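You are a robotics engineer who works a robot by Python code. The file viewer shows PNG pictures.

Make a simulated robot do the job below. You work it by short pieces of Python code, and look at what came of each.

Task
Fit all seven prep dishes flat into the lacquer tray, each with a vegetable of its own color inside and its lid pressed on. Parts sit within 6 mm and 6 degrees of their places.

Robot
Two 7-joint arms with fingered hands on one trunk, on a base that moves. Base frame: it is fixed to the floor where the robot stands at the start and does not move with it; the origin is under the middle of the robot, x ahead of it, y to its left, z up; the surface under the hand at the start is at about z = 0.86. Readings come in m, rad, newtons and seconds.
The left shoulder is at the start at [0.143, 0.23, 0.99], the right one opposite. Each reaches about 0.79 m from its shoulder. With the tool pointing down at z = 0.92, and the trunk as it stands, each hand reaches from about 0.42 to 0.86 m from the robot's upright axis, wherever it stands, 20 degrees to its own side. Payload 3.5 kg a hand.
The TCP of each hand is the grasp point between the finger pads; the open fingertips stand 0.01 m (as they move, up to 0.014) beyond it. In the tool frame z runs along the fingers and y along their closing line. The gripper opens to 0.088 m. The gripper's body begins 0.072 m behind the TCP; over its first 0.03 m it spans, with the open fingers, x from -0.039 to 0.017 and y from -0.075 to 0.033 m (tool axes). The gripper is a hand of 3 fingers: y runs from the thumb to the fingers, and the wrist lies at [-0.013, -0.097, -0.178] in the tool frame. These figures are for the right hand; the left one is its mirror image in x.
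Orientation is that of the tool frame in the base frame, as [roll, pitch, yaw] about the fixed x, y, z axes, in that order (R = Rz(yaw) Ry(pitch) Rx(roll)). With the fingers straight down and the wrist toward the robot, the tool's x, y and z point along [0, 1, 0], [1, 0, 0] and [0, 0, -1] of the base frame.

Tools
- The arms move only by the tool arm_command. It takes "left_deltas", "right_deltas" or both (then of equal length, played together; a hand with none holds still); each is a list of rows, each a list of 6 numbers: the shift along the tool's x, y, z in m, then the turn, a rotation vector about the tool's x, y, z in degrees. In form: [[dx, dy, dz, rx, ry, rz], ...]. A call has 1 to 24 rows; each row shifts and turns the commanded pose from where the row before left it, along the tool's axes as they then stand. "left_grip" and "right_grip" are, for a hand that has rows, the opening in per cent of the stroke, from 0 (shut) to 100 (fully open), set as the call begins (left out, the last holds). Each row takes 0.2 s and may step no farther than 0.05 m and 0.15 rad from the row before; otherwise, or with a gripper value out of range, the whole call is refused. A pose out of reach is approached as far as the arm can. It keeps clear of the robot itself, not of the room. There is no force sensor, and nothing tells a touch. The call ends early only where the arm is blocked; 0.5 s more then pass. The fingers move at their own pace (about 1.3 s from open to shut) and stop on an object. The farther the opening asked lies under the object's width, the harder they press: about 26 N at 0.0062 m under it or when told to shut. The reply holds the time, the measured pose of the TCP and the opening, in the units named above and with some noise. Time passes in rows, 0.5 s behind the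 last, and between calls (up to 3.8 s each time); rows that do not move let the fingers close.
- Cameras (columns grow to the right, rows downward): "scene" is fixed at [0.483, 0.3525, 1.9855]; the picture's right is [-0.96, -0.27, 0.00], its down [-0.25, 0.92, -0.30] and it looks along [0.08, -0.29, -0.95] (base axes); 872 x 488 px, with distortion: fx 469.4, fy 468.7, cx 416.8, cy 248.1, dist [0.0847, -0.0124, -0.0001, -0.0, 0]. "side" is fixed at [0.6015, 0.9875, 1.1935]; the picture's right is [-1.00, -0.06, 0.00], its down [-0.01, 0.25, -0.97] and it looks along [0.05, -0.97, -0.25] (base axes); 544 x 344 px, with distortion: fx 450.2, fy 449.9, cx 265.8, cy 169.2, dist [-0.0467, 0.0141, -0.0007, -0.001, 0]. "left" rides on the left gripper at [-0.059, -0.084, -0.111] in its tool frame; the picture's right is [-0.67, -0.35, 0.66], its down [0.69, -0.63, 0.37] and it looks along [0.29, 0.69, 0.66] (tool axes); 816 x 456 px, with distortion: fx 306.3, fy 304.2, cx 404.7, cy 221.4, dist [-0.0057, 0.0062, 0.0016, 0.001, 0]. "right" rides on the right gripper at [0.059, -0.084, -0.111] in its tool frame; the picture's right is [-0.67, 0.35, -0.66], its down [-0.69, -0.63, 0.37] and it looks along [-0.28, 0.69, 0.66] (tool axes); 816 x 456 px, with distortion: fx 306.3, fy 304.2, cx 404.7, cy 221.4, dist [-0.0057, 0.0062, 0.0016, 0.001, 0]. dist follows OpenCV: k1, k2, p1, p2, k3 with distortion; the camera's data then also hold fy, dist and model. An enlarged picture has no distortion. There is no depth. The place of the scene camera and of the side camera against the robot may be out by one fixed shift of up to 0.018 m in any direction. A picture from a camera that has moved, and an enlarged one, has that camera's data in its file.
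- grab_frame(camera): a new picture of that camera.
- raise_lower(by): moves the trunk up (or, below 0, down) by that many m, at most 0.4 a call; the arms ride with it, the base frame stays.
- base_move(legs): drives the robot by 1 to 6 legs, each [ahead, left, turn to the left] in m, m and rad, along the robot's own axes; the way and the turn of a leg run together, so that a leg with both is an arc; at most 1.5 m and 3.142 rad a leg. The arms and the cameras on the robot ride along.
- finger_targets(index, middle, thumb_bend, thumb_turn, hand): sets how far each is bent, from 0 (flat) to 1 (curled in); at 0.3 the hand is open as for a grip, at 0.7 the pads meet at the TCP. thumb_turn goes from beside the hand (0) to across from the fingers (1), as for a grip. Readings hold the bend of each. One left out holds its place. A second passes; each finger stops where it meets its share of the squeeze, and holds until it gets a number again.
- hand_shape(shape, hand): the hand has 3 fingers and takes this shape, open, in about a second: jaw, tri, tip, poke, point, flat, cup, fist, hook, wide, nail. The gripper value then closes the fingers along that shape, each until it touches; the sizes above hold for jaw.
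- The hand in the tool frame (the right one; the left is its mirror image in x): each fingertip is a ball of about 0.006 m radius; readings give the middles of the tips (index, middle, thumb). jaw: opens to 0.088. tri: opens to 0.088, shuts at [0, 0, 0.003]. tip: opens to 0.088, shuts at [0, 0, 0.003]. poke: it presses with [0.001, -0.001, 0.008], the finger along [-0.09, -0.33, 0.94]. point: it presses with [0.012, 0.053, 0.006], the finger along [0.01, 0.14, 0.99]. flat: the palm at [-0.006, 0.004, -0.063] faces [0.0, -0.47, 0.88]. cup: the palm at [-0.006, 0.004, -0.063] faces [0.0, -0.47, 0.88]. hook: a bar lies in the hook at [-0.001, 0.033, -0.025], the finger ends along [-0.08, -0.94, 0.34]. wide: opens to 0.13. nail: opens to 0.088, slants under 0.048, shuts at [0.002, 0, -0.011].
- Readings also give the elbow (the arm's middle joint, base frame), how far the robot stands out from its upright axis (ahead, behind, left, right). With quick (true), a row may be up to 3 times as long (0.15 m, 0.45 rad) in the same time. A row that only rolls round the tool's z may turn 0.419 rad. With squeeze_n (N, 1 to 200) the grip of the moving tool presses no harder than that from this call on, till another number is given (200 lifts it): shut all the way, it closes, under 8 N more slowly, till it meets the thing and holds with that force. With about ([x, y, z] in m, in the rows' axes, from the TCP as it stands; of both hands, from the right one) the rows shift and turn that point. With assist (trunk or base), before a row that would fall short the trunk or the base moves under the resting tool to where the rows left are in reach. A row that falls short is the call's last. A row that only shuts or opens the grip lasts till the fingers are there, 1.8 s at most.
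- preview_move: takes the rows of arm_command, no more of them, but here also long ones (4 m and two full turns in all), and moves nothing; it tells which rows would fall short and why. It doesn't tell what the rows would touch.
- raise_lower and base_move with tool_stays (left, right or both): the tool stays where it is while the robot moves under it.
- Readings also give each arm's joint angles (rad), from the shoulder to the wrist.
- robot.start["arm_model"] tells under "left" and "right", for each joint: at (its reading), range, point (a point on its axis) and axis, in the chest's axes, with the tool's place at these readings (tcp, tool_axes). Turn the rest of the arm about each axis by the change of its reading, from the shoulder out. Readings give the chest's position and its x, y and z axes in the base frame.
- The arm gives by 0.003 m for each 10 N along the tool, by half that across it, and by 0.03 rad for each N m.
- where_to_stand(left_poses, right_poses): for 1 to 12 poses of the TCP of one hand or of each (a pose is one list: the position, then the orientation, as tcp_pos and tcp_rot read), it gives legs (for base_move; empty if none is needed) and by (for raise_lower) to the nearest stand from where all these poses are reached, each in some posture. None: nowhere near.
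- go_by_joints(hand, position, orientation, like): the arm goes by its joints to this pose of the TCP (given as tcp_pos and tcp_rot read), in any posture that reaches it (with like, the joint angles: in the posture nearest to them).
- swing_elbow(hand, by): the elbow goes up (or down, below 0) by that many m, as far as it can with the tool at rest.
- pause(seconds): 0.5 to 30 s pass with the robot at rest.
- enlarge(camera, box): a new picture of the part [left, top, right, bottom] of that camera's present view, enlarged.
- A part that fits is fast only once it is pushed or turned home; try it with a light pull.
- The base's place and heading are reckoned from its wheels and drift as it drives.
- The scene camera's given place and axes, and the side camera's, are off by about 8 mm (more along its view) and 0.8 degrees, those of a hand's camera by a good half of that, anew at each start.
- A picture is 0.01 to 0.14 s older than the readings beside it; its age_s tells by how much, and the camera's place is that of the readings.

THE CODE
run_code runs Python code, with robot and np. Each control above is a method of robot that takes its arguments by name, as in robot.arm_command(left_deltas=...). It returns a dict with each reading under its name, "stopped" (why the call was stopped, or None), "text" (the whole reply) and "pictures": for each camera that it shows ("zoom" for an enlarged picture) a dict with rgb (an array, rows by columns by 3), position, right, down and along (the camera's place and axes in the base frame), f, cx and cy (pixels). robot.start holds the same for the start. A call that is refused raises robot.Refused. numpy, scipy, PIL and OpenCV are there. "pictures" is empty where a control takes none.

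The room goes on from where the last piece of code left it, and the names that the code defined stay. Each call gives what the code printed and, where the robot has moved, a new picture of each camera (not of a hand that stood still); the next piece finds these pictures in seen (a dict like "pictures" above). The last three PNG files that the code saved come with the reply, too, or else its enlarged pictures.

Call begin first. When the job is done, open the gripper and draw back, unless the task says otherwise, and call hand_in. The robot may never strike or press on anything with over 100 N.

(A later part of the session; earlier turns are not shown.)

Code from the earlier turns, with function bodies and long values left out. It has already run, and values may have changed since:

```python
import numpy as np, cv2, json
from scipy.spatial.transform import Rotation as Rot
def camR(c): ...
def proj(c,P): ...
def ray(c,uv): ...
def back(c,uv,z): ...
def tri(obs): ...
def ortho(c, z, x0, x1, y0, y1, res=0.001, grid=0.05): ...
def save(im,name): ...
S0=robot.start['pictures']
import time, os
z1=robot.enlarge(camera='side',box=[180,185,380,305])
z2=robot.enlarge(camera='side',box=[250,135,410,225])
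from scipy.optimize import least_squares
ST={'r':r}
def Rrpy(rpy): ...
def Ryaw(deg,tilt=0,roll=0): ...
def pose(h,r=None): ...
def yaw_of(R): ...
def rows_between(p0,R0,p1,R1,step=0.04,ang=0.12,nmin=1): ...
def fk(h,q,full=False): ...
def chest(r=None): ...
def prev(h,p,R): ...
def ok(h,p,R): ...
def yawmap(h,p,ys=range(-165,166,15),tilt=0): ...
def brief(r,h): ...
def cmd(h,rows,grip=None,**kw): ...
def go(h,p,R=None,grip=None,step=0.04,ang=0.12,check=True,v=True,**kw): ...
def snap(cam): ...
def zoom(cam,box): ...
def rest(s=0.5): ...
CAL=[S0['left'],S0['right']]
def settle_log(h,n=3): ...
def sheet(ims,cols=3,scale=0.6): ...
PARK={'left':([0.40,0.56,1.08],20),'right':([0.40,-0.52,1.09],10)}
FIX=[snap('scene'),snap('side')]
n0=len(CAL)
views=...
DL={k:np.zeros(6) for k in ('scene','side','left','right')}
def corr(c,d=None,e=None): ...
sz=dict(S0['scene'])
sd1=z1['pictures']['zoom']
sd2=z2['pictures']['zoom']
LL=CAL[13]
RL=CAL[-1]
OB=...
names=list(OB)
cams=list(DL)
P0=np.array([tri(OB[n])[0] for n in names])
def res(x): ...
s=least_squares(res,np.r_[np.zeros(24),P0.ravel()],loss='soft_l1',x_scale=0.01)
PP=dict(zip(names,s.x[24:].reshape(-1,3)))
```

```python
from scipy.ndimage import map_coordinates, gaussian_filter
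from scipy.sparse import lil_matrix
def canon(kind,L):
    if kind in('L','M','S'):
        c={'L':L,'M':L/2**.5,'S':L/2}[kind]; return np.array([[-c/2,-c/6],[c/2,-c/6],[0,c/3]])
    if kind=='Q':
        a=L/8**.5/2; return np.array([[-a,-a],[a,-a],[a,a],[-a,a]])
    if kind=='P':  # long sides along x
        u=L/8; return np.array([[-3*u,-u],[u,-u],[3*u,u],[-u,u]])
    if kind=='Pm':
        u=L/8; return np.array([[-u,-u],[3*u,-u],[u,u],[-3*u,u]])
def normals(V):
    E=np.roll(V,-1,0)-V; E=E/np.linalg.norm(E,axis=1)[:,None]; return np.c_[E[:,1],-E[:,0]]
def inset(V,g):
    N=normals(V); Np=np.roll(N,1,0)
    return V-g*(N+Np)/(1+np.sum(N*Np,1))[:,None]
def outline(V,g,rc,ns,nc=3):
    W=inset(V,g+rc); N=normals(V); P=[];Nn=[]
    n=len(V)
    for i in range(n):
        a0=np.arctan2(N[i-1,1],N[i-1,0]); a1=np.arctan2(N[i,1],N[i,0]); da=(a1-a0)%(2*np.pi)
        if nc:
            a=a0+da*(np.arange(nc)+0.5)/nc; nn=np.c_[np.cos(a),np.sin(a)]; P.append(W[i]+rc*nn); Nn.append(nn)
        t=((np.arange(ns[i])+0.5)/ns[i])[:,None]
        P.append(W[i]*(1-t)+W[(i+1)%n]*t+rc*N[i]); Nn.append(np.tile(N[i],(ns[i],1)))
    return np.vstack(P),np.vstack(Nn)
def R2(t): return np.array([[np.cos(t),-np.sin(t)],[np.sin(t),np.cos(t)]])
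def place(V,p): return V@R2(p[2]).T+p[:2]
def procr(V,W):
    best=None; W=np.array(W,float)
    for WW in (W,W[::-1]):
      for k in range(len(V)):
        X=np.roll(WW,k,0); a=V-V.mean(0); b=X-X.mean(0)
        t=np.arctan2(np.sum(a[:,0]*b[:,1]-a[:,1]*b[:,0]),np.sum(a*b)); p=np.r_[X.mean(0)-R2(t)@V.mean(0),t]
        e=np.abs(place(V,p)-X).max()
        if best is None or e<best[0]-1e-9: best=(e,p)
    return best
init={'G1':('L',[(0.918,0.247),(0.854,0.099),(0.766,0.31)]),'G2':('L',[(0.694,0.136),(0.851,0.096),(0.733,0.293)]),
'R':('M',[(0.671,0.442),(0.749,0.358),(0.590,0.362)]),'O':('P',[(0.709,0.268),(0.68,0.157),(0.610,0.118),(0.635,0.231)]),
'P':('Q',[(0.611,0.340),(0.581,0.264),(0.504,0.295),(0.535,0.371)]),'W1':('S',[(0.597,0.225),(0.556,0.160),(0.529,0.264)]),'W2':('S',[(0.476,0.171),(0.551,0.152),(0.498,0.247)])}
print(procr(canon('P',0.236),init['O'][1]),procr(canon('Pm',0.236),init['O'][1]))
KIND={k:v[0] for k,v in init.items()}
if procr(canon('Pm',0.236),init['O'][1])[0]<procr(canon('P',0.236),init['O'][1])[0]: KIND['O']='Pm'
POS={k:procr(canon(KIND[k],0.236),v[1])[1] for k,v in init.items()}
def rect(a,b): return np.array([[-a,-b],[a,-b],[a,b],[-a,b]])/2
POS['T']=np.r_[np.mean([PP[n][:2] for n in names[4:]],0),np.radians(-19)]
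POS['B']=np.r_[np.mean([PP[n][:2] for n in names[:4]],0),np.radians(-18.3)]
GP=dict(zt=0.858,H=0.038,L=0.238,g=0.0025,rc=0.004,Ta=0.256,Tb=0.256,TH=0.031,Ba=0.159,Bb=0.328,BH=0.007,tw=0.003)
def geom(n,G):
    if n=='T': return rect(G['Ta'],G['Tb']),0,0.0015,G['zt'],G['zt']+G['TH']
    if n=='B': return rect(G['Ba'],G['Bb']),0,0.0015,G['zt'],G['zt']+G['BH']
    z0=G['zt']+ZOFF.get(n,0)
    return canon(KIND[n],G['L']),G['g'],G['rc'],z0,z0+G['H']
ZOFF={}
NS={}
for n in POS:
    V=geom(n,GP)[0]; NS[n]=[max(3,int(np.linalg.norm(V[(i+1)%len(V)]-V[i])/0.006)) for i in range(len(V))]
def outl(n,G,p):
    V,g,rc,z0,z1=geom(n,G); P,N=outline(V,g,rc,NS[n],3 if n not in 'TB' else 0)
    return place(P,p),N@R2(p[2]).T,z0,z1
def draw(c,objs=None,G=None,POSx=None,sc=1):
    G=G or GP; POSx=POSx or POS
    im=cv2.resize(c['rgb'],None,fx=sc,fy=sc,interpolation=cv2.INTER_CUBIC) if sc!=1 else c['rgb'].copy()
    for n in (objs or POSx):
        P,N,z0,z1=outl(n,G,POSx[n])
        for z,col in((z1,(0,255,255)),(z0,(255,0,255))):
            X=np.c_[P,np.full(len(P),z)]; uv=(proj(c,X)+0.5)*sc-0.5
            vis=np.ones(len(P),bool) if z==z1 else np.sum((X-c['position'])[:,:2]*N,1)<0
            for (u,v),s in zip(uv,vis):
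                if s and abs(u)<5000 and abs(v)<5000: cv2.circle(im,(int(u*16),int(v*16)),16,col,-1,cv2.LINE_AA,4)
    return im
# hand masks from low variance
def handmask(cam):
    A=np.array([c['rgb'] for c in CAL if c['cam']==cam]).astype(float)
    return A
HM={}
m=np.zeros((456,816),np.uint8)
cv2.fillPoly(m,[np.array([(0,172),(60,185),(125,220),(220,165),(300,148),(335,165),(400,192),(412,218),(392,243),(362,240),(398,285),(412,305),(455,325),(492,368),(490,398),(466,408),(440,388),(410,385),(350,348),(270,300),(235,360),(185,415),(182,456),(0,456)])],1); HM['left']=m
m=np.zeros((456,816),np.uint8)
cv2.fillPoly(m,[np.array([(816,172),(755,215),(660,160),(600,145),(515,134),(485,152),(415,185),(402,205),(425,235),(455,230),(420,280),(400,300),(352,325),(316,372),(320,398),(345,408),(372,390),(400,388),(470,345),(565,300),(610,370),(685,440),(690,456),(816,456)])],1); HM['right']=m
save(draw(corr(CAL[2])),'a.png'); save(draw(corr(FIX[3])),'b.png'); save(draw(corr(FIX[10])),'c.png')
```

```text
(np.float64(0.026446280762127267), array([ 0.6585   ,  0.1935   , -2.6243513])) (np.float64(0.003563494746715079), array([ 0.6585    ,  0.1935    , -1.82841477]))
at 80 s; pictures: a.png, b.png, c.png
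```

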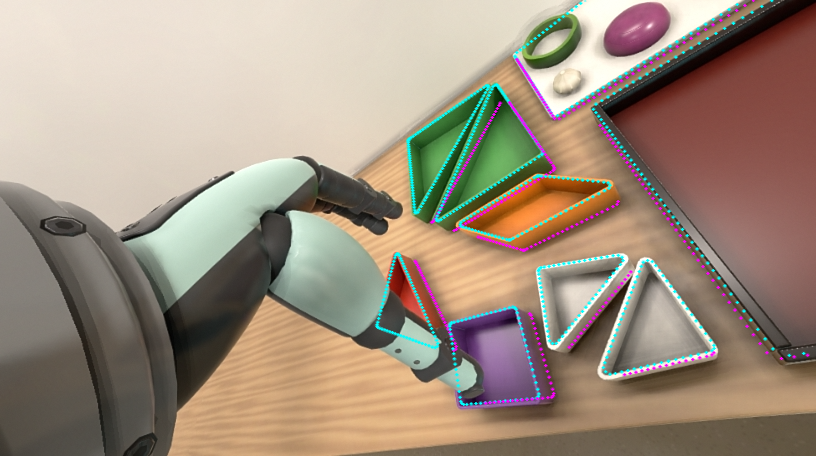

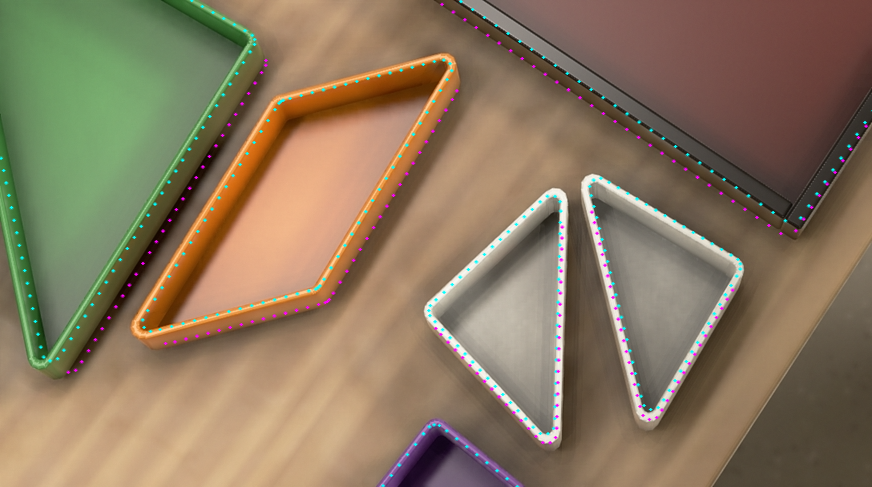

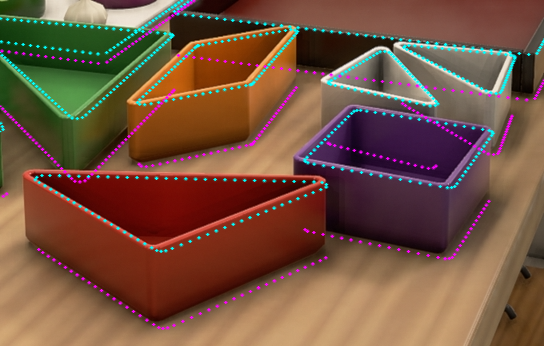

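```python
def score(col,X):
    R,G,B=X[...,0],X[...,1],X[...,2]; s=R+G+B+20
    if col=='G': return (G-R)/s*4
    if col=='R': return (R-G)/s*3
    if col=='O': return (R-B)/s*3
    if col=='P': return (B-G)/s*5
    if col=='W': return -(R-B)/s*6
    if col=='B': return -(R-B)/s*5+np.log(s)*0.5
    if col=='T': return -np.log(s)*0.8
def samp(img,uv):
    uv=uv.astype(np.float32); return cv2.remap(img,uv[...,0],uv[...,1],cv2.INTER_CUBIC,borderMode=cv2.BORDER_REPLICATE)
def fimg(c,sig=0.6):
    key='f%.1f'%sig
    if key not in c: c[key]=cv2.GaussianBlur(c['rgb'].astype(np.float32),(0,0),sig)
    return c[key]
def find_edges(c,uv,nrm,col,Rpx,thr=0.06):
    t=np.arange(-Rpx-4,Rpx+4.01,0.5); tg=np.c_[-nrm[:,1],nrm[:,0]]
    img=fimg(c)
    X=sum(samp(img,uv[:,None]+nrm[:,None]*t[None,:,None]+k*tg[:,None]) for k in(-1.5,0,1.5))/3
    X=np.clip(X,0,255)
    S=score(col,X); g=np.zeros_like(S); g[:,3:-3]=S[:,:-6]-S[:,6:]
    w=np.where(np.abs(t)<=Rpx,1-0.3*np.abs(t)/Rpx,0)
    j=np.argmax(g*w,1); I=np.arange(len(uv)); okk=(g[I,j]>thr*2)&(np.abs(t[j])<Rpx)
    j=np.clip(j,6,len(t)-7)
    dcol=X[I,j-4]-X[I,j+4]; dn=np.linalg.norm(dcol,axis=1); dcol=dcol/(dn[:,None]+1e-6)
    Y=np.einsum('ijk,ik->ij',X,dcol); h=np.zeros_like(Y); h[:,1:-1]=Y[:,:-2]-Y[:,2:]
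    kk=j[:,None]+np.arange(-3,4)[None]; hh=np.clip(h[I[:,None],kk],0,None); hh=np.clip(hh-0.4*hh.max(1,keepdims=True),0,None)
    off=(hh*t[kk]).sum(1)/(hh.sum(1)+1e-9)
    return off,okk&(dn>15)&(hh.sum(1)>0)
def hull(c,n,G,p):
    P,N,z0,z1=outl(n,G,p); X=np.vstack([np.c_[P,np.full(len(P),z)] for z in(z0,z1)]); uv=proj(c,X)
    uv=uv[np.abs(uv).max(1)<4000]
    return cv2.convexHull(uv.astype(np.float32)) if len(uv)>3 else None
def occluded(c,X,n,G,POSx,margin=0.003):
    # ray from X to camera crosses another prism?
    occ=np.zeros(len(X),bool); C=c['position']
    for m,p in POSx.items():
        if m==n or m=='B': continue
        V,g,rc,z0,z1=geom(m,G); W=place(inset(V,g-margin),p); Nn=normals(W)
        D=C-X; lo=np.zeros(len(X)); hi=np.clip((z1+margin*0.5-X[:,2])/D[:,2],None,1)
        for w,nn in zip(W,Nn):
            a=(X[:,:2]-w)@nn; b=D[:,:2]@nn; tt=-a/np.where(np.abs(b)<1e-9,1e-9,b)
            hi=np.where(b>0,np.minimum(hi,tt),hi); lo=np.where(b<0,np.maximum(lo,tt),lo)
        o=hi>lo
        if m=='T' and n in ZOFF:
            Wi=place(inset(V,0.008),p); Ni=normals(Wi); E=X+D*np.clip((z1-X[:,2])/D[:,2],0,1)[:,None]
            o&=~np.all([(E[:,:2]-w)@nn<0 for w,nn in zip(Wi,Ni)],0)&(X[:,2]<z1)
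        occ|=o
    return occ
def measure(c0,cc,n,G,POSx,Rmm,mask=None,toponly=False):
    P,N,z0,z1=outl(n,G,POSx[n]); D=np.c_[P,np.full(len(P),z1)]-cc['position']
    f=np.sum(D[:,:2]*N,1)/np.linalg.norm(D,axis=1); top=f>0
    X=np.c_[P,np.where(top,z1,z0)]; T=np.c_[-N[:,1],N[:,0],np.zeros(len(N))]
    uv=proj(cc,X); tg=proj(cc,X+T*1e-4)-uv; tg/=np.linalg.norm(tg,axis=1)[:,None]+1e-12; nr=np.c_[tg[:,1],-tg[:,0]]
    sg=np.sign(np.sum((proj(cc,X+np.c_[N,np.zeros(len(N))]*1e-4)-uv)*nr,1)); nr*=sg[:,None]
    Hh,Ww=c0['rgb'].shape[:2]; dist=np.linalg.norm(X-cc['position'],axis=1)
    k=(uv[:,0]>6)&(uv[:,0]<Ww-7)&(uv[:,1]>6)&(uv[:,1]<Hh-7)&((X-cc['position'])@cc['along']>0.35*dist)&~occluded(cc,X,n,G,POSx)
    if toponly: k&=top
    if mask is not None: k[k]&=mask[uv[k,1].astype(int),uv[k,0].astype(int)]==0
    idx=np.where(k)[0]
    if len(idx)<3: return None
    ppm=cc['f']/np.median(dist[idx]); Rpx=float(np.clip(Rmm*1e-3*ppm,2.5,30))
    off,okk=find_edges(c0,uv[idx],nr[idx],n[0],Rpx); idx=idx[okk]
    if len(idx)<3: return None
    return dict(n=n,idx=idx,top=top[idx],uv=uv[idx]+nr[idx]*off[okk,None],nr=nr[idx],sig=np.hypot(0.4,0.0003*cc['f']/dist[idx]),mm=dist[idx]/cc['f']*1000)
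VIEWS=CAL+FIX[2:]
VE=[np.zeros(6) for c in VIEWS]
GK=['zt','H','L','g','rc','Ta','Tb','TH','Ba','Bb','BH']
def unpack(x):
    D={k:x[6*i:6*i+6] for i,k in enumerate(cams)}; G=dict(GP); G.update(zip(GK,x[24:24+len(GK)])); o=24+len(GK)
    Pp={n:x[o+3*i:o+3*i+3] for i,n in enumerate(POS)}; o+=3*len(POS)
    return D,G,Pp,x[o:].reshape(-1,6)
def view_res(c,d,e,OL,ms):
    cc=corr(c,d,e); o=[]
    for m in ms:
        P,N,z0,z1=OL[m['n']]; X=np.c_[P[m['idx']],np.where(m['top'],z1,z0)]
        o.append(np.sum((proj(cc,X)-m['uv'])*m['nr'],1)/m['sig'])
    return np.concatenate(o) if o else np.zeros(0)
def BA(Rmm,iters=3,sp=0.0005,sr=0.002):
    global VE
    M=[]
    for c,e in zip(VIEWS,VE):
        cc=corr(c,None,e); M.append([m for m in (measure(c,cc,n,GP,POS,Rmm,HM.get(c['cam'])) for n in POS) if m])
    x=np.r_[np.concatenate([DL[k] for k in cams]),[GP[k] for k in GK],np.concatenate(list(POS.values())),np.concatenate(VE)]
    ng=24+len(GK)+3*len(POS)
    prior=np.zeros(len(x))
    for i,k in enumerate(cams): prior[6*i:6*i+6]=1/np.array([0.012]*6 if k in('scene','side') else [0.004]*3+[0.007]*3)
    for i,c in enumerate(VIEWS): prior[ng+6*i:ng+6*i+6]=1/np.array([sp]*3+[sr]*3) if c['cam'] in HM else 1e6
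    def allres(x):
        D,G,Pp,E=unpack(x); OL={n:outl(n,G,Pp[n]) for n in Pp}
        return [view_res(c,D[c['cam']],e,OL,ms) for c,e,ms in zip(VIEWS,E,M)]
    for it in range(iters):
        r0=allres(x); sl=np.cumsum([0]+[len(a) for a in r0]); r0c=np.concatenate(r0); J=np.zeros((len(r0c),len(x)))
        for j in range(24,ng):
            y=x.copy(); y[j]+=1e-5; J[:,j]=(np.concatenate(allres(y))-r0c)/1e-5
        for j in range(6):
            y=x.copy(); y[ng+j::6]+=1e-5; d=(np.concatenate(allres(y))-r0c)/1e-5
            for i,c in enumerate(VIEWS):
                J[sl[i]:sl[i+1],ng+6*i+j]=d[sl[i]:sl[i+1]]; J[sl[i]:sl[i+1],6*cams.index(c['cam'])+j]=d[sl[i]:sl[i+1]]
        dx=np.zeros(len(x)); sc=max(1.0,Rmm/2)
        for k in range(4):
            w=0.15/(1+((r0c+J@dx)/sc)**2)
            A=J.T@(J*w[:,None])+np.diag(prior**2)+1e-3*np.eye(len(x)); dx=-np.linalg.solve(A,J.T@(w*r0c)+prior**2*x)
        x=x+dx
    D,G,Pp,E=unpack(x); DL.update(D); GP.update(G); POS.update(Pp); VE=list(E)
    r0=allres(x); print('R',Rmm,'n',sum(map(len,r0)),'med',np.median(np.abs(np.concatenate(r0))).round(2))
    return M,r0,np.sqrt(np.diag(np.linalg.inv(A)))
t=time.time()
for Rmm in (7,5,3,2):
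    M,r0,sd=BA(Rmm,2); print(time.time()-t)
for k in cams: print(k,np.round(DL[k]*1000,1))
print({k:round(v*1000,2) for k,v in GP.items()}); print(np.round(sd[:35]*1000,2))
for n,p in POS.items(): print(n,np.round(p[:2],4),round(np.degrees(p[2]),2))
for c,e,rr in zip(VIEWS,VE,r0): print(c['cam'],len(rr),np.median(np.abs(rr)).round(2) if len(rr) else 0,np.round(e*1000,1))
save(draw(corr(CAL[2],None,VE[2])),'a.png'); save(draw(corr(FIX[3])),'b.png'); save(draw(corr(FIX[10])),'c.png')
```

```text
R 7 n 11685 med 1.16
8.08483624458313
R 5 n 11803 med 1.0
15.729201316833496
R 3 n 11467 med 0.78
24.300589323043823
R 2 n 11367 med 0.69
31.167059183120728
scene [-9.   2.2  0.2 -2.2  3.1 -2.8]
side [ 10.2  13.8   3.3   1.9 -21.1  21.1]
left [ 0.8  1.5 -4.2  1.8 -8.7 -3.4]
right [ 1.9  5.   3.8 -6.6  4.8  2.3]
{'zt': np.float64(862.43), 'H': np.float64(33.85), 'L': np.float64(236.15), 'g': np.float64(0.82), 'rc': np.float64(4.25), 'Ta': np.float64(259.14), 'Tb': np.float64(253.34), 'TH': np.float64(23.58), 'Ba': np.float64(156.87), 'Bb': np.float64(329.69), 'BH': np.float64(6.27), 'tw': 3.0}
[2.06 1.69 1.1  1.44 1.77 0.92 0.98 0.76 1.08 0.5  1.02 0.63 0.49 0.38
 0.48 0.89 0.88 0.86 0.54 0.41 0.51 0.98 0.97 0.87 0.64 0.13 0.59 0.08
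 0.09 0.26 0.26 0.18 0.3  0.38 0.22]
G1 [0.8511 0.2185] -68.42
G2 [0.7638 0.1737] 120.27
R [0.6739 0.3874] -1.2
O [0.6618 0.1936] -104.23
P [0.5602 0.317 ] -112.5
W1 [0.5628 0.2149] -75.77
W2 [0.5112 0.1907] 119.53
T [ 0.5437 -0.01  ] -18.62
B [ 0.7763 -0.0919] -18.71
left 506 0.74 [ 0.3  0.2 -0.2  1.2  0.3 -0.5]
right 129 0.53 [-0.4 -0.8 -0.5  4.2 -4.4  1.8]
left 515 0.75 [ 0.1 -0.1  0.4  3.2 -1.   0.6]
left 474 0.92 [-0.1  0.2 -0.3 -0.7  0.3  0.7]
left 445 0.79 [ 0.1  0.2  0.  -1.5  1.9  2.4]
left 353 0.56 [ 0.3 -0.5  0.8  0.7  1.   1.4]
left 300 0.7 [ 0.2  0.  -1.  -0.2  1.  -0.7]
left 368 0.53 [ 0.   0.3  0.1  0.7  0.1 -0.7]
left 189 0.5 [-0.1 -0.   0.3 -0.2  0.1  0. ]
left 192 0.64 [-0.3 -0.5 -0.1  2.1 -2.1 -1.6]
left 474 0.93 [-0.2  0.5 -0.3 -1.4 -0.5  0.7]
left 333 0.72 [-0.4 -0.1  0.1 -4.2 -2.1 -1.3]
left 411 0.73 [ 0.2 -0.2  0.2 -1.4  0.1 -1.4]
left 526 0.87 [-0.3  0.1 -0.   1.9  0.2  0. ]
right 105 1.15 [-0.3 -0.7 -0.5  3.4 -3.4  1.7]
right 42 0.4 [ 0.4  0.4  0.3 -2.2  2.7 -0.5]
right 409 0.87 [ 0.2  0.1  0.7 -1.6  1.3 -0.6]
right 416 0.65 [ 0.7  0.2  0.2 -4.   2.1  1.2]
right 206 0.38 [ 0.5  0.6 -0.  -1.   1.3  0. ]
right 246 0.65 [ 0.2  0.2  0.2 -0.1  2.1  0.2]
right 122 0.59 [-0.3 -0.5  0.4  0.3 -1.7 -0.8]
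right 419 0.83 [-0.6 -0.5 -0.2  2.7 -0.3 -0.9]
right 371 0.74 [-0.2  0.1 -0.3  1.2  1.  -1.6]
right 260 0.43 [ 0.1  0.7  0.4 -4.   1.6 -2.6]
right 238 0.84 [-0.1  0.2 -0.6 -0.3 -1.4  1.1]
right 433 0.71 [-0.2 -0.2 -0.2  1.7 -0.1  1.8]
right 174 0.93 [ 0.   0.2  0.1 -0.9 -0.4 -0.7]
scene 352 0.45 [ 0. -0.  0.  0.  0. -0.]
scene 288 0.57 [-0. -0. -0.  0. -0.  0.]
scene 174 1.22 [ 0.  0. -0. -0.  0. -0.]
scene 366 0.42 [-0.  0. -0. -0. -0. -0.]
scene 260 0.33 [-0. -0. -0.  0. -0. -0.]
scene 56 0.37 [ 0.  0.  0. -0.  0.  0.]
scene 19 0.18 [-0.  0.  0. -0. -0.  0.]
side 186 1.45 [ 0. -0.  0.  0.  0. -0.]
side 320 0.76 [ 0.  0.  0. -0.  0.  0.]
side 182 0.99 [-0. -0. -0.  0. -0. -0.]
side 324 0.71 [-0. -0. -0.  0. -0.  0.]
side 184 0.91 [ 0. -0. -0.  0.  0.  0.]
at 80 s; pictures: a.png, b.png, c.png
```

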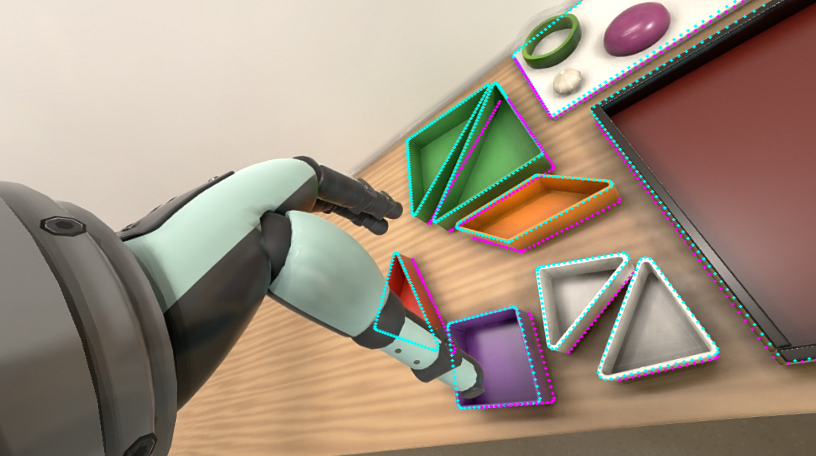

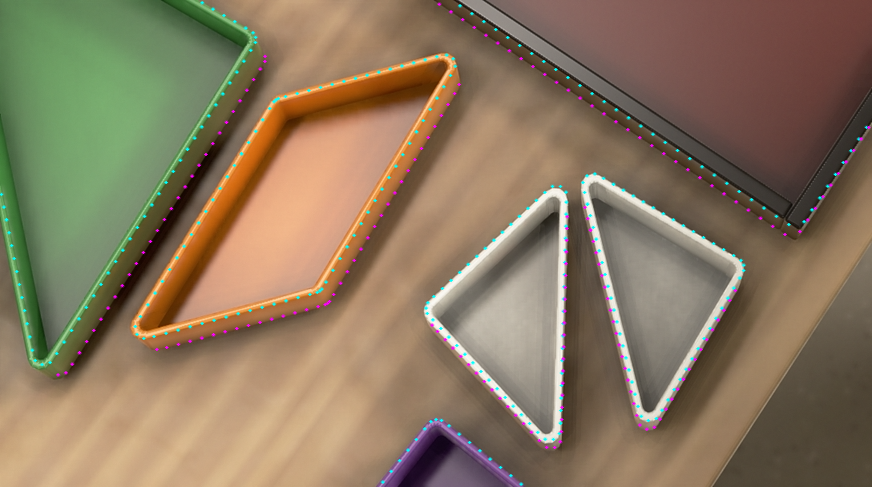

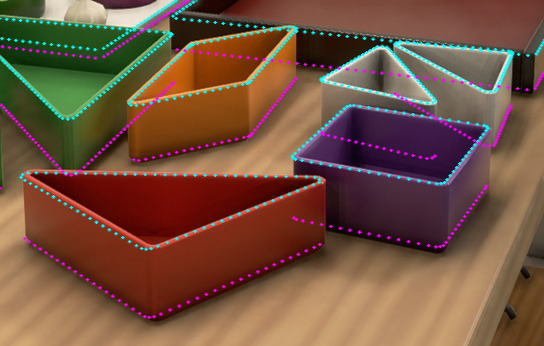

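```python
a=zoom('side',(195,240,285,300)); b=zoom('side',(310,180,400,237)); c=zoom('side',(305,145,395,185))
d=zoom('scene',(420,255,520,315)); e=zoom('scene',(355,215,435,295)); f=zoom('scene',(390,165,480,215))
save(sheet([a['rgb'],b['rgb'],c['rgb']],2,1.4),'a.png'); save(sheet([d['rgb'],e['rgb'],f['rgb']],2,1),'b.png')
FIX+= [a,b,c,d,e,f]
print([x['f'] for x in (a,b,c,d,e,f)])
```

```text
[2566.3, 2695.5, 2703.0, 3814.6, 2855.2, 4552.8]
at 80 s; pictures: a.png, b.png
```

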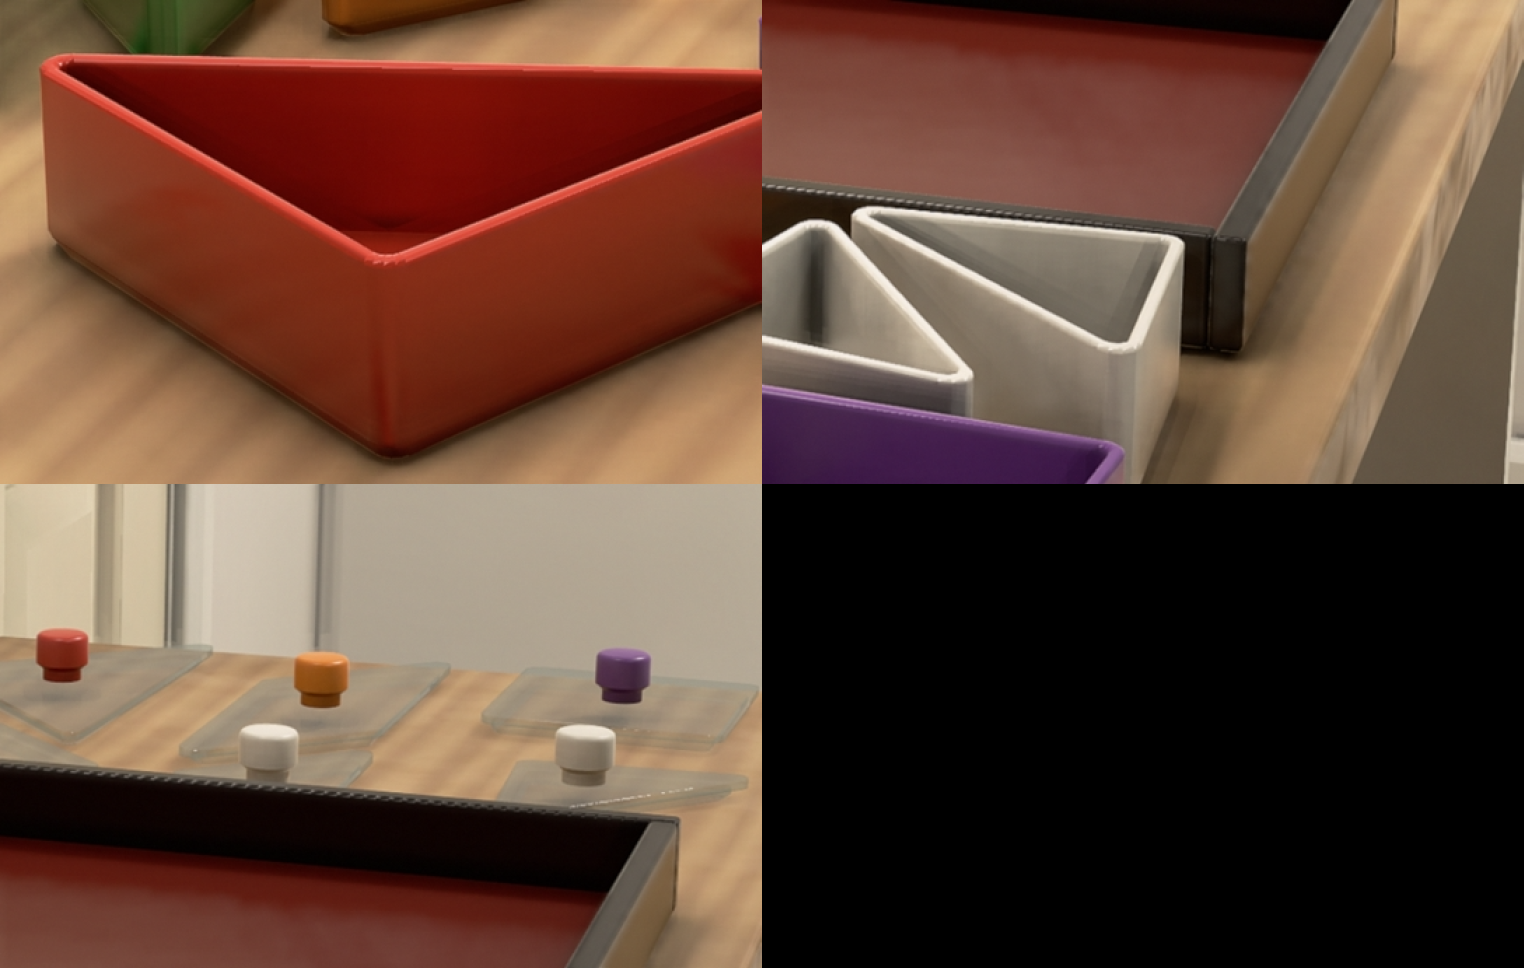

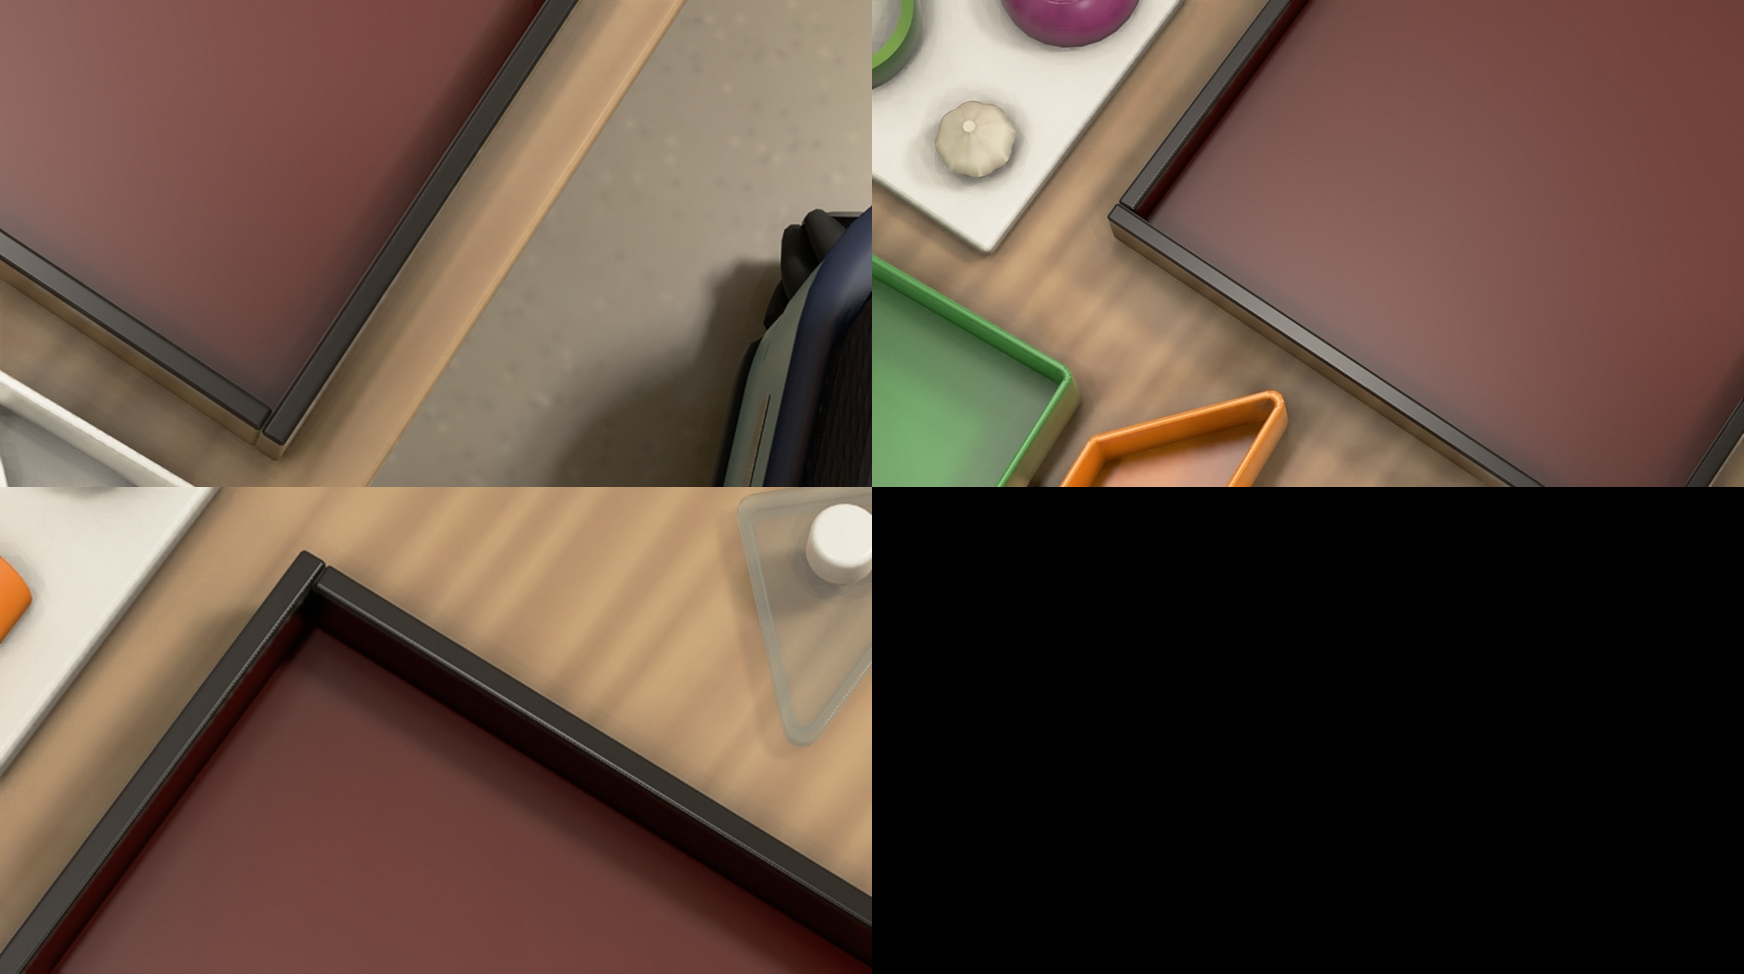

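```python
GP.update(Ta=0.257,Tb=0.257,TH=0.027,Tw=0.008,Tf=0.005,gb=0.0015,kr=0.009,kz=0.027,kh=0.013,H=0.035)
# knobs
kn={'kG1':(276,116),'kG2':(310,230),'kR':(416,201),'kO':(502,259),'kP':(618,281),'kW1':(444,355),'kW2':(557,383)}
sz3=dict(sz); sz3.update(f=1366.0,cx=269.2,cy=582.5)
for k,uv in kn.items(): POS[k]=np.r_[back(corr(sz3),uv,GP['zt']+0.027)[0][:2],0]
def curves(n,G,p):
    """list of (name,P,N,z,rb,side,col,weight): side +1 seen when N faces away, -1 when N faces camera"""
    zt=G['zt']; out=[]
    if n[0]=='k':
        a=np.arange(20)*np.pi/10; N=np.c_[np.cos(a),np.sin(a)]; P=p[:2]+G['kr']*N; z=zt+G['kz']+ZOFF.get(n,0)
        return [('to',P,N,z,0.002,1,n[1],1.0),('bo',P,N,z-G['kh'],-0.002,-1,n[1],0.4)]
    V,g,rc,z0,z1=geom(n,G); Rm=R2(p[2]).T
    if n=='T':
        P,N=outline(V,0,0.0015,NS[n],0); Pi,Ni=outline(V,G['Tw'],0.0015,NS[n],0)
        P,Pi,N=place(P,p),place(Pi,p),N@Rm
        return [('to',P,N,z1,0.001,1,'T',1),('ti',Pi,-N,z1,0.001,1,'Ti',0.7),('fi',Pi,-N,z0+G['Tf'],0,-1,'Tf',0.5)]
    if n=='B':
        P,N=outline(V,0,0.0015,NS[n],0); P,N=place(P,p),N@Rm
        return [('to',P,N,z1,0.001,1,'B',1),('bo',P,N,z0,-0.001,-1,'B',0.3)]
    P,N=outline(V,g,rc,NS[n],3); P,N=place(P,p),N@Rm
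    return [('to',P,N,z1,0.0012,1,n[0],1),('bo',P-N*G['gb'],N,z0,0,-1,n[0],0.3)]
def cpts(cv_,C,idx=None):
    nm,P,N,z,rb,side,col,w=cv_
    if idx is not None: P=P[idx];N=N[idx]
    X=np.c_[P-abs(rb)*N,np.full(len(P),z-rb)]; D=X-C
    dn=np.sum(D[:,:2]*N,1); dz=D[:,2]; l=np.hypot(dn,dz)
    m=np.c_[N*(-dz/l)[:,None],dn/l]
    return X+abs(rb)*m,m,dn/np.linalg.norm(D,axis=1),N
_score=score
def score(col,X):
    R,G,B=X[...,0],X[...,1],X[...,2]; s=R+G+B+20
    if col=='Ti': return -(R-G)/s*5
    if col=='Tf': return -np.log(s)*0.8
    return _score(col,X)
def measure(c0,cc,n,G,POSx,Rmm,mask=None,kinds=None):
    out=[]; Hh,Ww=c0['rgb'].shape[:2]
    for ci,cv_ in enumerate(curves(n,G,POSx[n])):
        if kinds and cv_[0] not in kinds: continue
        X,m,f,N=cpts(cv_,cc['position']); T=np.c_[-N[:,1],N[:,0],np.zeros(len(N))]
        uv=proj(cc,X); tg=proj(cc,X+T*1e-4)-uv; tg/=np.linalg.norm(tg,axis=1)[:,None]+1e-12; nr=np.c_[tg[:,1],-tg[:,0]]
        nr*=np.sign(np.sum((proj(cc,X+m*1e-4)-uv)*nr,1))[:,None]
        dist=np.linalg.norm(X-cc['position'],axis=1)
        k=(uv[:,0]>6)&(uv[:,0]<Ww-7)&(uv[:,1]>6)&(uv[:,1]<Hh-7)&((X-cc['position'])@cc['along']>0.35*dist)
        k&=(f*cv_[5]>(0.15 if cv_[0]=='fi' else 0.0))
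        if k.sum()<3: continue
        k&=~occluded(cc,X,n,G,{a:b for a,b in POSx.items() if a[0]!='k'})
        if mask is not None: k[k]&=mask[uv[k,1].astype(int),uv[k,0].astype(int)]==0
        idx=np.where(k)[0]
        if len(idx)<3: continue
        ppm=cc['f']/np.median(dist[idx]); Rpx=float(np.clip(Rmm*1e-3*ppm,2.0,30))
        off,okk=find_edges(c0,uv[idx],nr[idx],cv_[6],Rpx); idx=idx[okk]
        if len(idx)<3: continue
        out.append(dict(n=n,ci=ci,kind=cv_[0],idx=idx,uv=uv[idx]+nr[idx]*off[okk,None],nr=nr[idx],sig=np.hypot(0.3,0.00025*cc['f']/dist[idx])/cv_[7],mm=dist[idx]/cc['f']*1000,off=off[okk]))
    return out
def view_res(c,d,e,OL,ms):
    if not ms: return np.zeros(0)
    cc=corr(c,d,e)
    X=np.vstack([cpts(OL[m['n']][m['ci']],cc['position'],m['idx'])[0] for m in ms])
    return np.sum((proj(cc,X)-np.vstack([m['uv'] for m in ms]))*np.vstack([m['nr'] for m in ms]),1)/np.concatenate([m['sig'] for m in ms])
GK=['zt','H','L','g','rc','Ta','Tb','TH','Ba','Bb','BH','Tw','Tf','gb','kr','kz','kh']
def BA(Rmm,iters=2,sp=0.0005,sr=0.002):
    global VE
    M=[]
    for c,e in zip(VIEWS,VE):
        cc=corr(c,None,e); M.append(sum((measure(c,cc,n,GP,POS,Rmm,HM.get(c['cam'])) for n in POS),[]))
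    x=np.r_[np.concatenate([DL[k] for k in cams]),[GP[k] for k in GK],np.concatenate(list(POS.values())),np.concatenate(VE)]
    ng=24+len(GK)+3*len(POS); prior=np.zeros(len(x))
    for i,k in enumerate(cams): prior[6*i:6*i+6]=1/np.array([0.012]*6 if k in('scene','side') else [0.004]*3+[0.007]*3)
    for i,c in enumerate(VIEWS): prior[ng+6*i:ng+6*i+6]=1/np.array([sp]*3+[sr]*3) if c['cam'] in HM else 1e6
    def allres(x):
        D,G,Pp,E=unpack(x); OL={n:curves(n,G,Pp[n]) for n in Pp}
        return [view_res(c,D[c['cam']],e,OL,ms) for c,e,ms in zip(VIEWS,E,M)]
    for it in range(iters):
        r0=allres(x); sl=np.cumsum([0]+[len(a) for a in r0]); r0c=np.concatenate(r0); J=np.zeros((len(r0c),len(x)))
        for j in range(24,ng):
            y=x.copy(); y[j]+=1e-5; J[:,j]=(np.concatenate(allres(y))-r0c)/1e-5
        for j in range(6):
            y=x.copy(); y[ng+j::6]+=1e-5; d=(np.concatenate(allres(y))-r0c)/1e-5
            for i,c in enumerate(VIEWS):
                J[sl[i]:sl[i+1],ng+6*i+j]=d[sl[i]:sl[i+1]]; J[sl[i]:sl[i+1],6*cams.index(c['cam'])+j]=d[sl[i]:sl[i+1]]
        dx=np.zeros(len(x)); sc=max(1.0,Rmm/2)
        for k in range(5):
            w=0.2/(1+((r0c+J@dx)/sc)**2)
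            A=J.T@(J*w[:,None])+np.diag(prior**2)+1e-1*np.eye(len(x)); dx=-np.linalg.solve(A,J.T@(w*r0c)+prior**2*x)
        x=x+dx
    D,G,Pp,E=unpack(x); DL.update(D); GP.update(G); POS.update(Pp); VE=list(E)
    r0=allres(x); print('R',Rmm,'n',sum(map(len,r0)),'med',np.median(np.abs(np.concatenate(r0))).round(2))
    return M,r0,np.sqrt(np.diag(np.linalg.inv(A)))
def draw(c,objs=None,G=None,POSx=None,sc=1,allv=False):
    G=G or GP; POSx=POSx or POS
    im=cv2.resize(c['rgb'],None,fx=sc,fy=sc,interpolation=cv2.INTER_CUBIC) if sc!=1 else c['rgb'].copy()
    for n in (objs or POSx):
        for cv_ in curves(n,G,POSx[n]):
            X,m,f,N=cpts(cv_,c['position']); uv=(proj(c,X)+0.5)*sc-0.5
            for (u,v),s in zip(uv,(f*cv_[5]>0)|(allv and cv_[0]=='to')):
                if s and abs(u)<5000 and abs(v)<5000: cv2.circle(im,(int(u*16),int(v*16)),14,(0,255,255) if cv_[0][0]=='t' else (255,0,255),-1,cv2.LINE_AA,4)
    return im
VIEWS=CAL+FIX[2:]; VE=VE+[np.zeros(6) for i in range(len(VIEWS)-len(VE))]
for Rmm in (4,3,2,1.5,1.5): M,r0,sd=BA(Rmm,1)
def report():
    for k in cams: print(k,np.round(DL[k]*1000,1))
    print({k:float(round(v*1000,2)) for k,v in GP.items()}); print(np.round(sd[:24+len(GK)]*1000,2))
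    for n,p in POS.items(): print(n,np.round(p[:2],4),round(np.degrees(p[2]),2))
    for cam in('left','right'): print(cam,'view err rms',np.round(np.sqrt(np.mean([e**2 for c,e in zip(VIEWS,VE) if c['cam']==cam],0))*1000,2))
    T={}
    for c,ms in zip(VIEWS,M):
        for m in ms: T.setdefault((m['n'] if m['n'][0]!='k' else 'k',m['kind']),{}).setdefault(c['cam'],[]).append(m['off']*m['mm'])
    for k,v in T.items(): print(k,{a:(float(np.median(np.concatenate(b)).round(2)),float(np.median(np.abs(np.concatenate(b))).round(2))) for a,b in v.items()})
report()
save(sheet([draw(corr(FIX[i])) for i in (14,15,16,10)],2,1.3),'a.png'); save(sheet([draw(corr(FIX[i])) for i in (3,17,18,19)],2,1),'b.png')
```

```text
R 4 n 14620 med 0.72
R 3 n 14406 med 0.58
R 2 n 14042 med 0.46
R 1.5 n 13953 med 0.46
R 1.5 n 14000 med 0.45
scene [-7.5  5.2  8.4  0.   1.8 -1.5]
side [-1.3 15.1 13.   2.3 -7.1 14.2]
left [ 0.7  1.9 -2.7  3.5 -5.3 -2.9]
right [-1.   4.5  5.7 -7.3  9.3  1.4]
{'zt': 862.24, 'H': 34.47, 'L': 233.94, 'g': 0.23, 'rc': 4.84, 'Ta': 257.91, 'Tb': 251.34, 'TH': 25.88, 'Ba': 155.72, 'Bb': 328.63, 'BH': 6.83, 'tw': 3.0, 'Tw': 8.48, 'Tf': 4.47, 'gb': 0.98, 'kr': 9.32, 'kz': 20.12, 'kh': 12.33}
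[1.25 1.11 0.97 0.94 1.09 0.7  0.73 0.62 0.91 0.31 0.71 0.34 0.43 0.33
 0.44 0.79 0.77 0.75 0.45 0.34 0.44 0.81 0.78 0.75 0.6  0.19 0.54 0.08
 0.08 0.22 0.21 0.21 0.28 0.32 0.24 0.08 0.23 0.1  0.05 0.26 0.21]
G1 [0.8489 0.217 ] -68.67
G2 [0.7619 0.1735] 120.21
R [0.6737 0.3858] -1.29
O [0.6605 0.1939] -104.39
P [0.5608 0.316 ] -112.71
W1 [0.5629 0.215 ] -75.97
W2 [0.5117 0.1906] 119.34
T [ 0.5434 -0.0086] -18.69
B [ 0.7752 -0.0909] -18.71
kG1 [ 0.6954 -0.4228] 0.0
kG2 [ 0.6334 -0.3123] 0.0
kR [ 0.5464 -0.3673] 0.0
kO [ 0.4572 -0.3289] 0.0
kP [ 0.3509 -0.336 ] 0.0
kW1 [ 0.4856 -0.2211] 0.0
kW2 [ 0.3839 -0.221 ] 0.0
left view err rms [0.29 0.4  0.41 1.17 0.65 1.24]
right view err rms [0.3  0.41 0.25 1.35 1.38 1.23]
('G1', 'to') {'left': (-0.04, 0.18), 'right': (0.05, 0.29), 'scene': (0.33, 0.33), 'side': (0.02, 0.1)}
('G2', 'to') {'left': (-0.15, 0.25), 'right': (-0.28, 0.54), 'scene': (-0.03, 0.09), 'side': (0.08, 0.11)}
('G2', 'bo') {'left': (-0.04, 0.75), 'right': (0.75, 0.9), 'scene': (-0.27, 0.29), 'side': (1.03, 1.03)}
('R', 'to') {'left': (-0.07, 0.19), 'right': (0.15, 0.27), 'scene': (0.1, 0.1), 'side': (-0.52, 0.56)}
('O', 'to') {'left': (-0.08, 0.2), 'right': (-0.85, 1.01), 'scene': (-0.07, 0.08), 'side': (-0.14, 0.16)}
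('O', 'bo') {'left': (-1.01, 1.01), 'right': (-1.09, 1.34), 'scene': (-0.69, 0.69), 'side': (-0.08, 0.54)}
('P', 'to') {'left': (0.15, 0.29), 'right': (0.42, 0.46), 'scene': (0.24, 0.24), 'side': (0.32, 0.37)}
('P', 'bo') {'left': (1.0, 1.03), 'right': (-0.09, 0.42), 'scene': (0.36, 0.36), 'side': (1.39, 1.39)}
('W1', 'to') {'left': (0.09, 0.16), 'right': (1.19, 1.19), 'scene': (-0.0, 0.09), 'side': (0.06, 0.09)}
('W1', 'bo') {'left': (0.65, 0.8), 'right': (0.16, 0.33), 'scene': (0.36, 0.6)}
('W2', 'to') {'left': (0.06, 0.15), 'right': (0.34, 0.36), 'scene': (-0.01, 0.05), 'side': (-0.06, 0.16)}
('W2', 'bo') {'left': (0.72, 0.73), 'right': (0.0, 0.1), 'scene': (0.11, 0.41), 'side': (0.32, 0.32)}
('T', 'to') {'left': (0.07, 0.16), 'right': (-0.02, 0.12), 'scene': (-0.01, 0.08), 'side': (-0.07, 0.14)}
('T', 'fi') {'left': (0.22, 0.23), 'right': (-0.02, 0.17), 'scene': (-0.03, 0.09), 'side': (-0.47, 0.51)}
('B', 'to') {'left': (-0.03, 0.19), 'right': (0.08, 0.15), 'scene': (-0.02, 0.07), 'side': (-0.15, 0.2)}
('B', 'bo') {'left': (-0.97, 1.0), 'right': (-0.24, 0.74), 'scene': (1.23, 1.23), 'side': (-1.51, 1.51)}
('k', 'to') {'right': (-0.0, 0.14), 'left': (-1.13, 1.13), 'scene': (0.08, 0.1), 'side': (-0.51, 0.53)}
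('k', 'bo') {'right': (-0.14, 0.43), 'left': (1.26, 2.19), 'scene': (0.08, 0.2), 'side': (-0.23, 0.48)}
('R', 'bo') {'left': (0.3, 0.35), 'right': (1.13, 1.16), 'scene': (1.12, 1.15), 'side': (0.51, 0.55)}
('T', 'ti') {'left': (-0.11, 0.3), 'scene': (-0.96, 0.96), 'side': (0.13, 0.2)}
('G1', 'bo') {'left': (0.7, 0.7), 'scene': (1.33, 1.34), 'side': (1.1, 1.1)}
at 80 s; pictures: a.png, b.png
```

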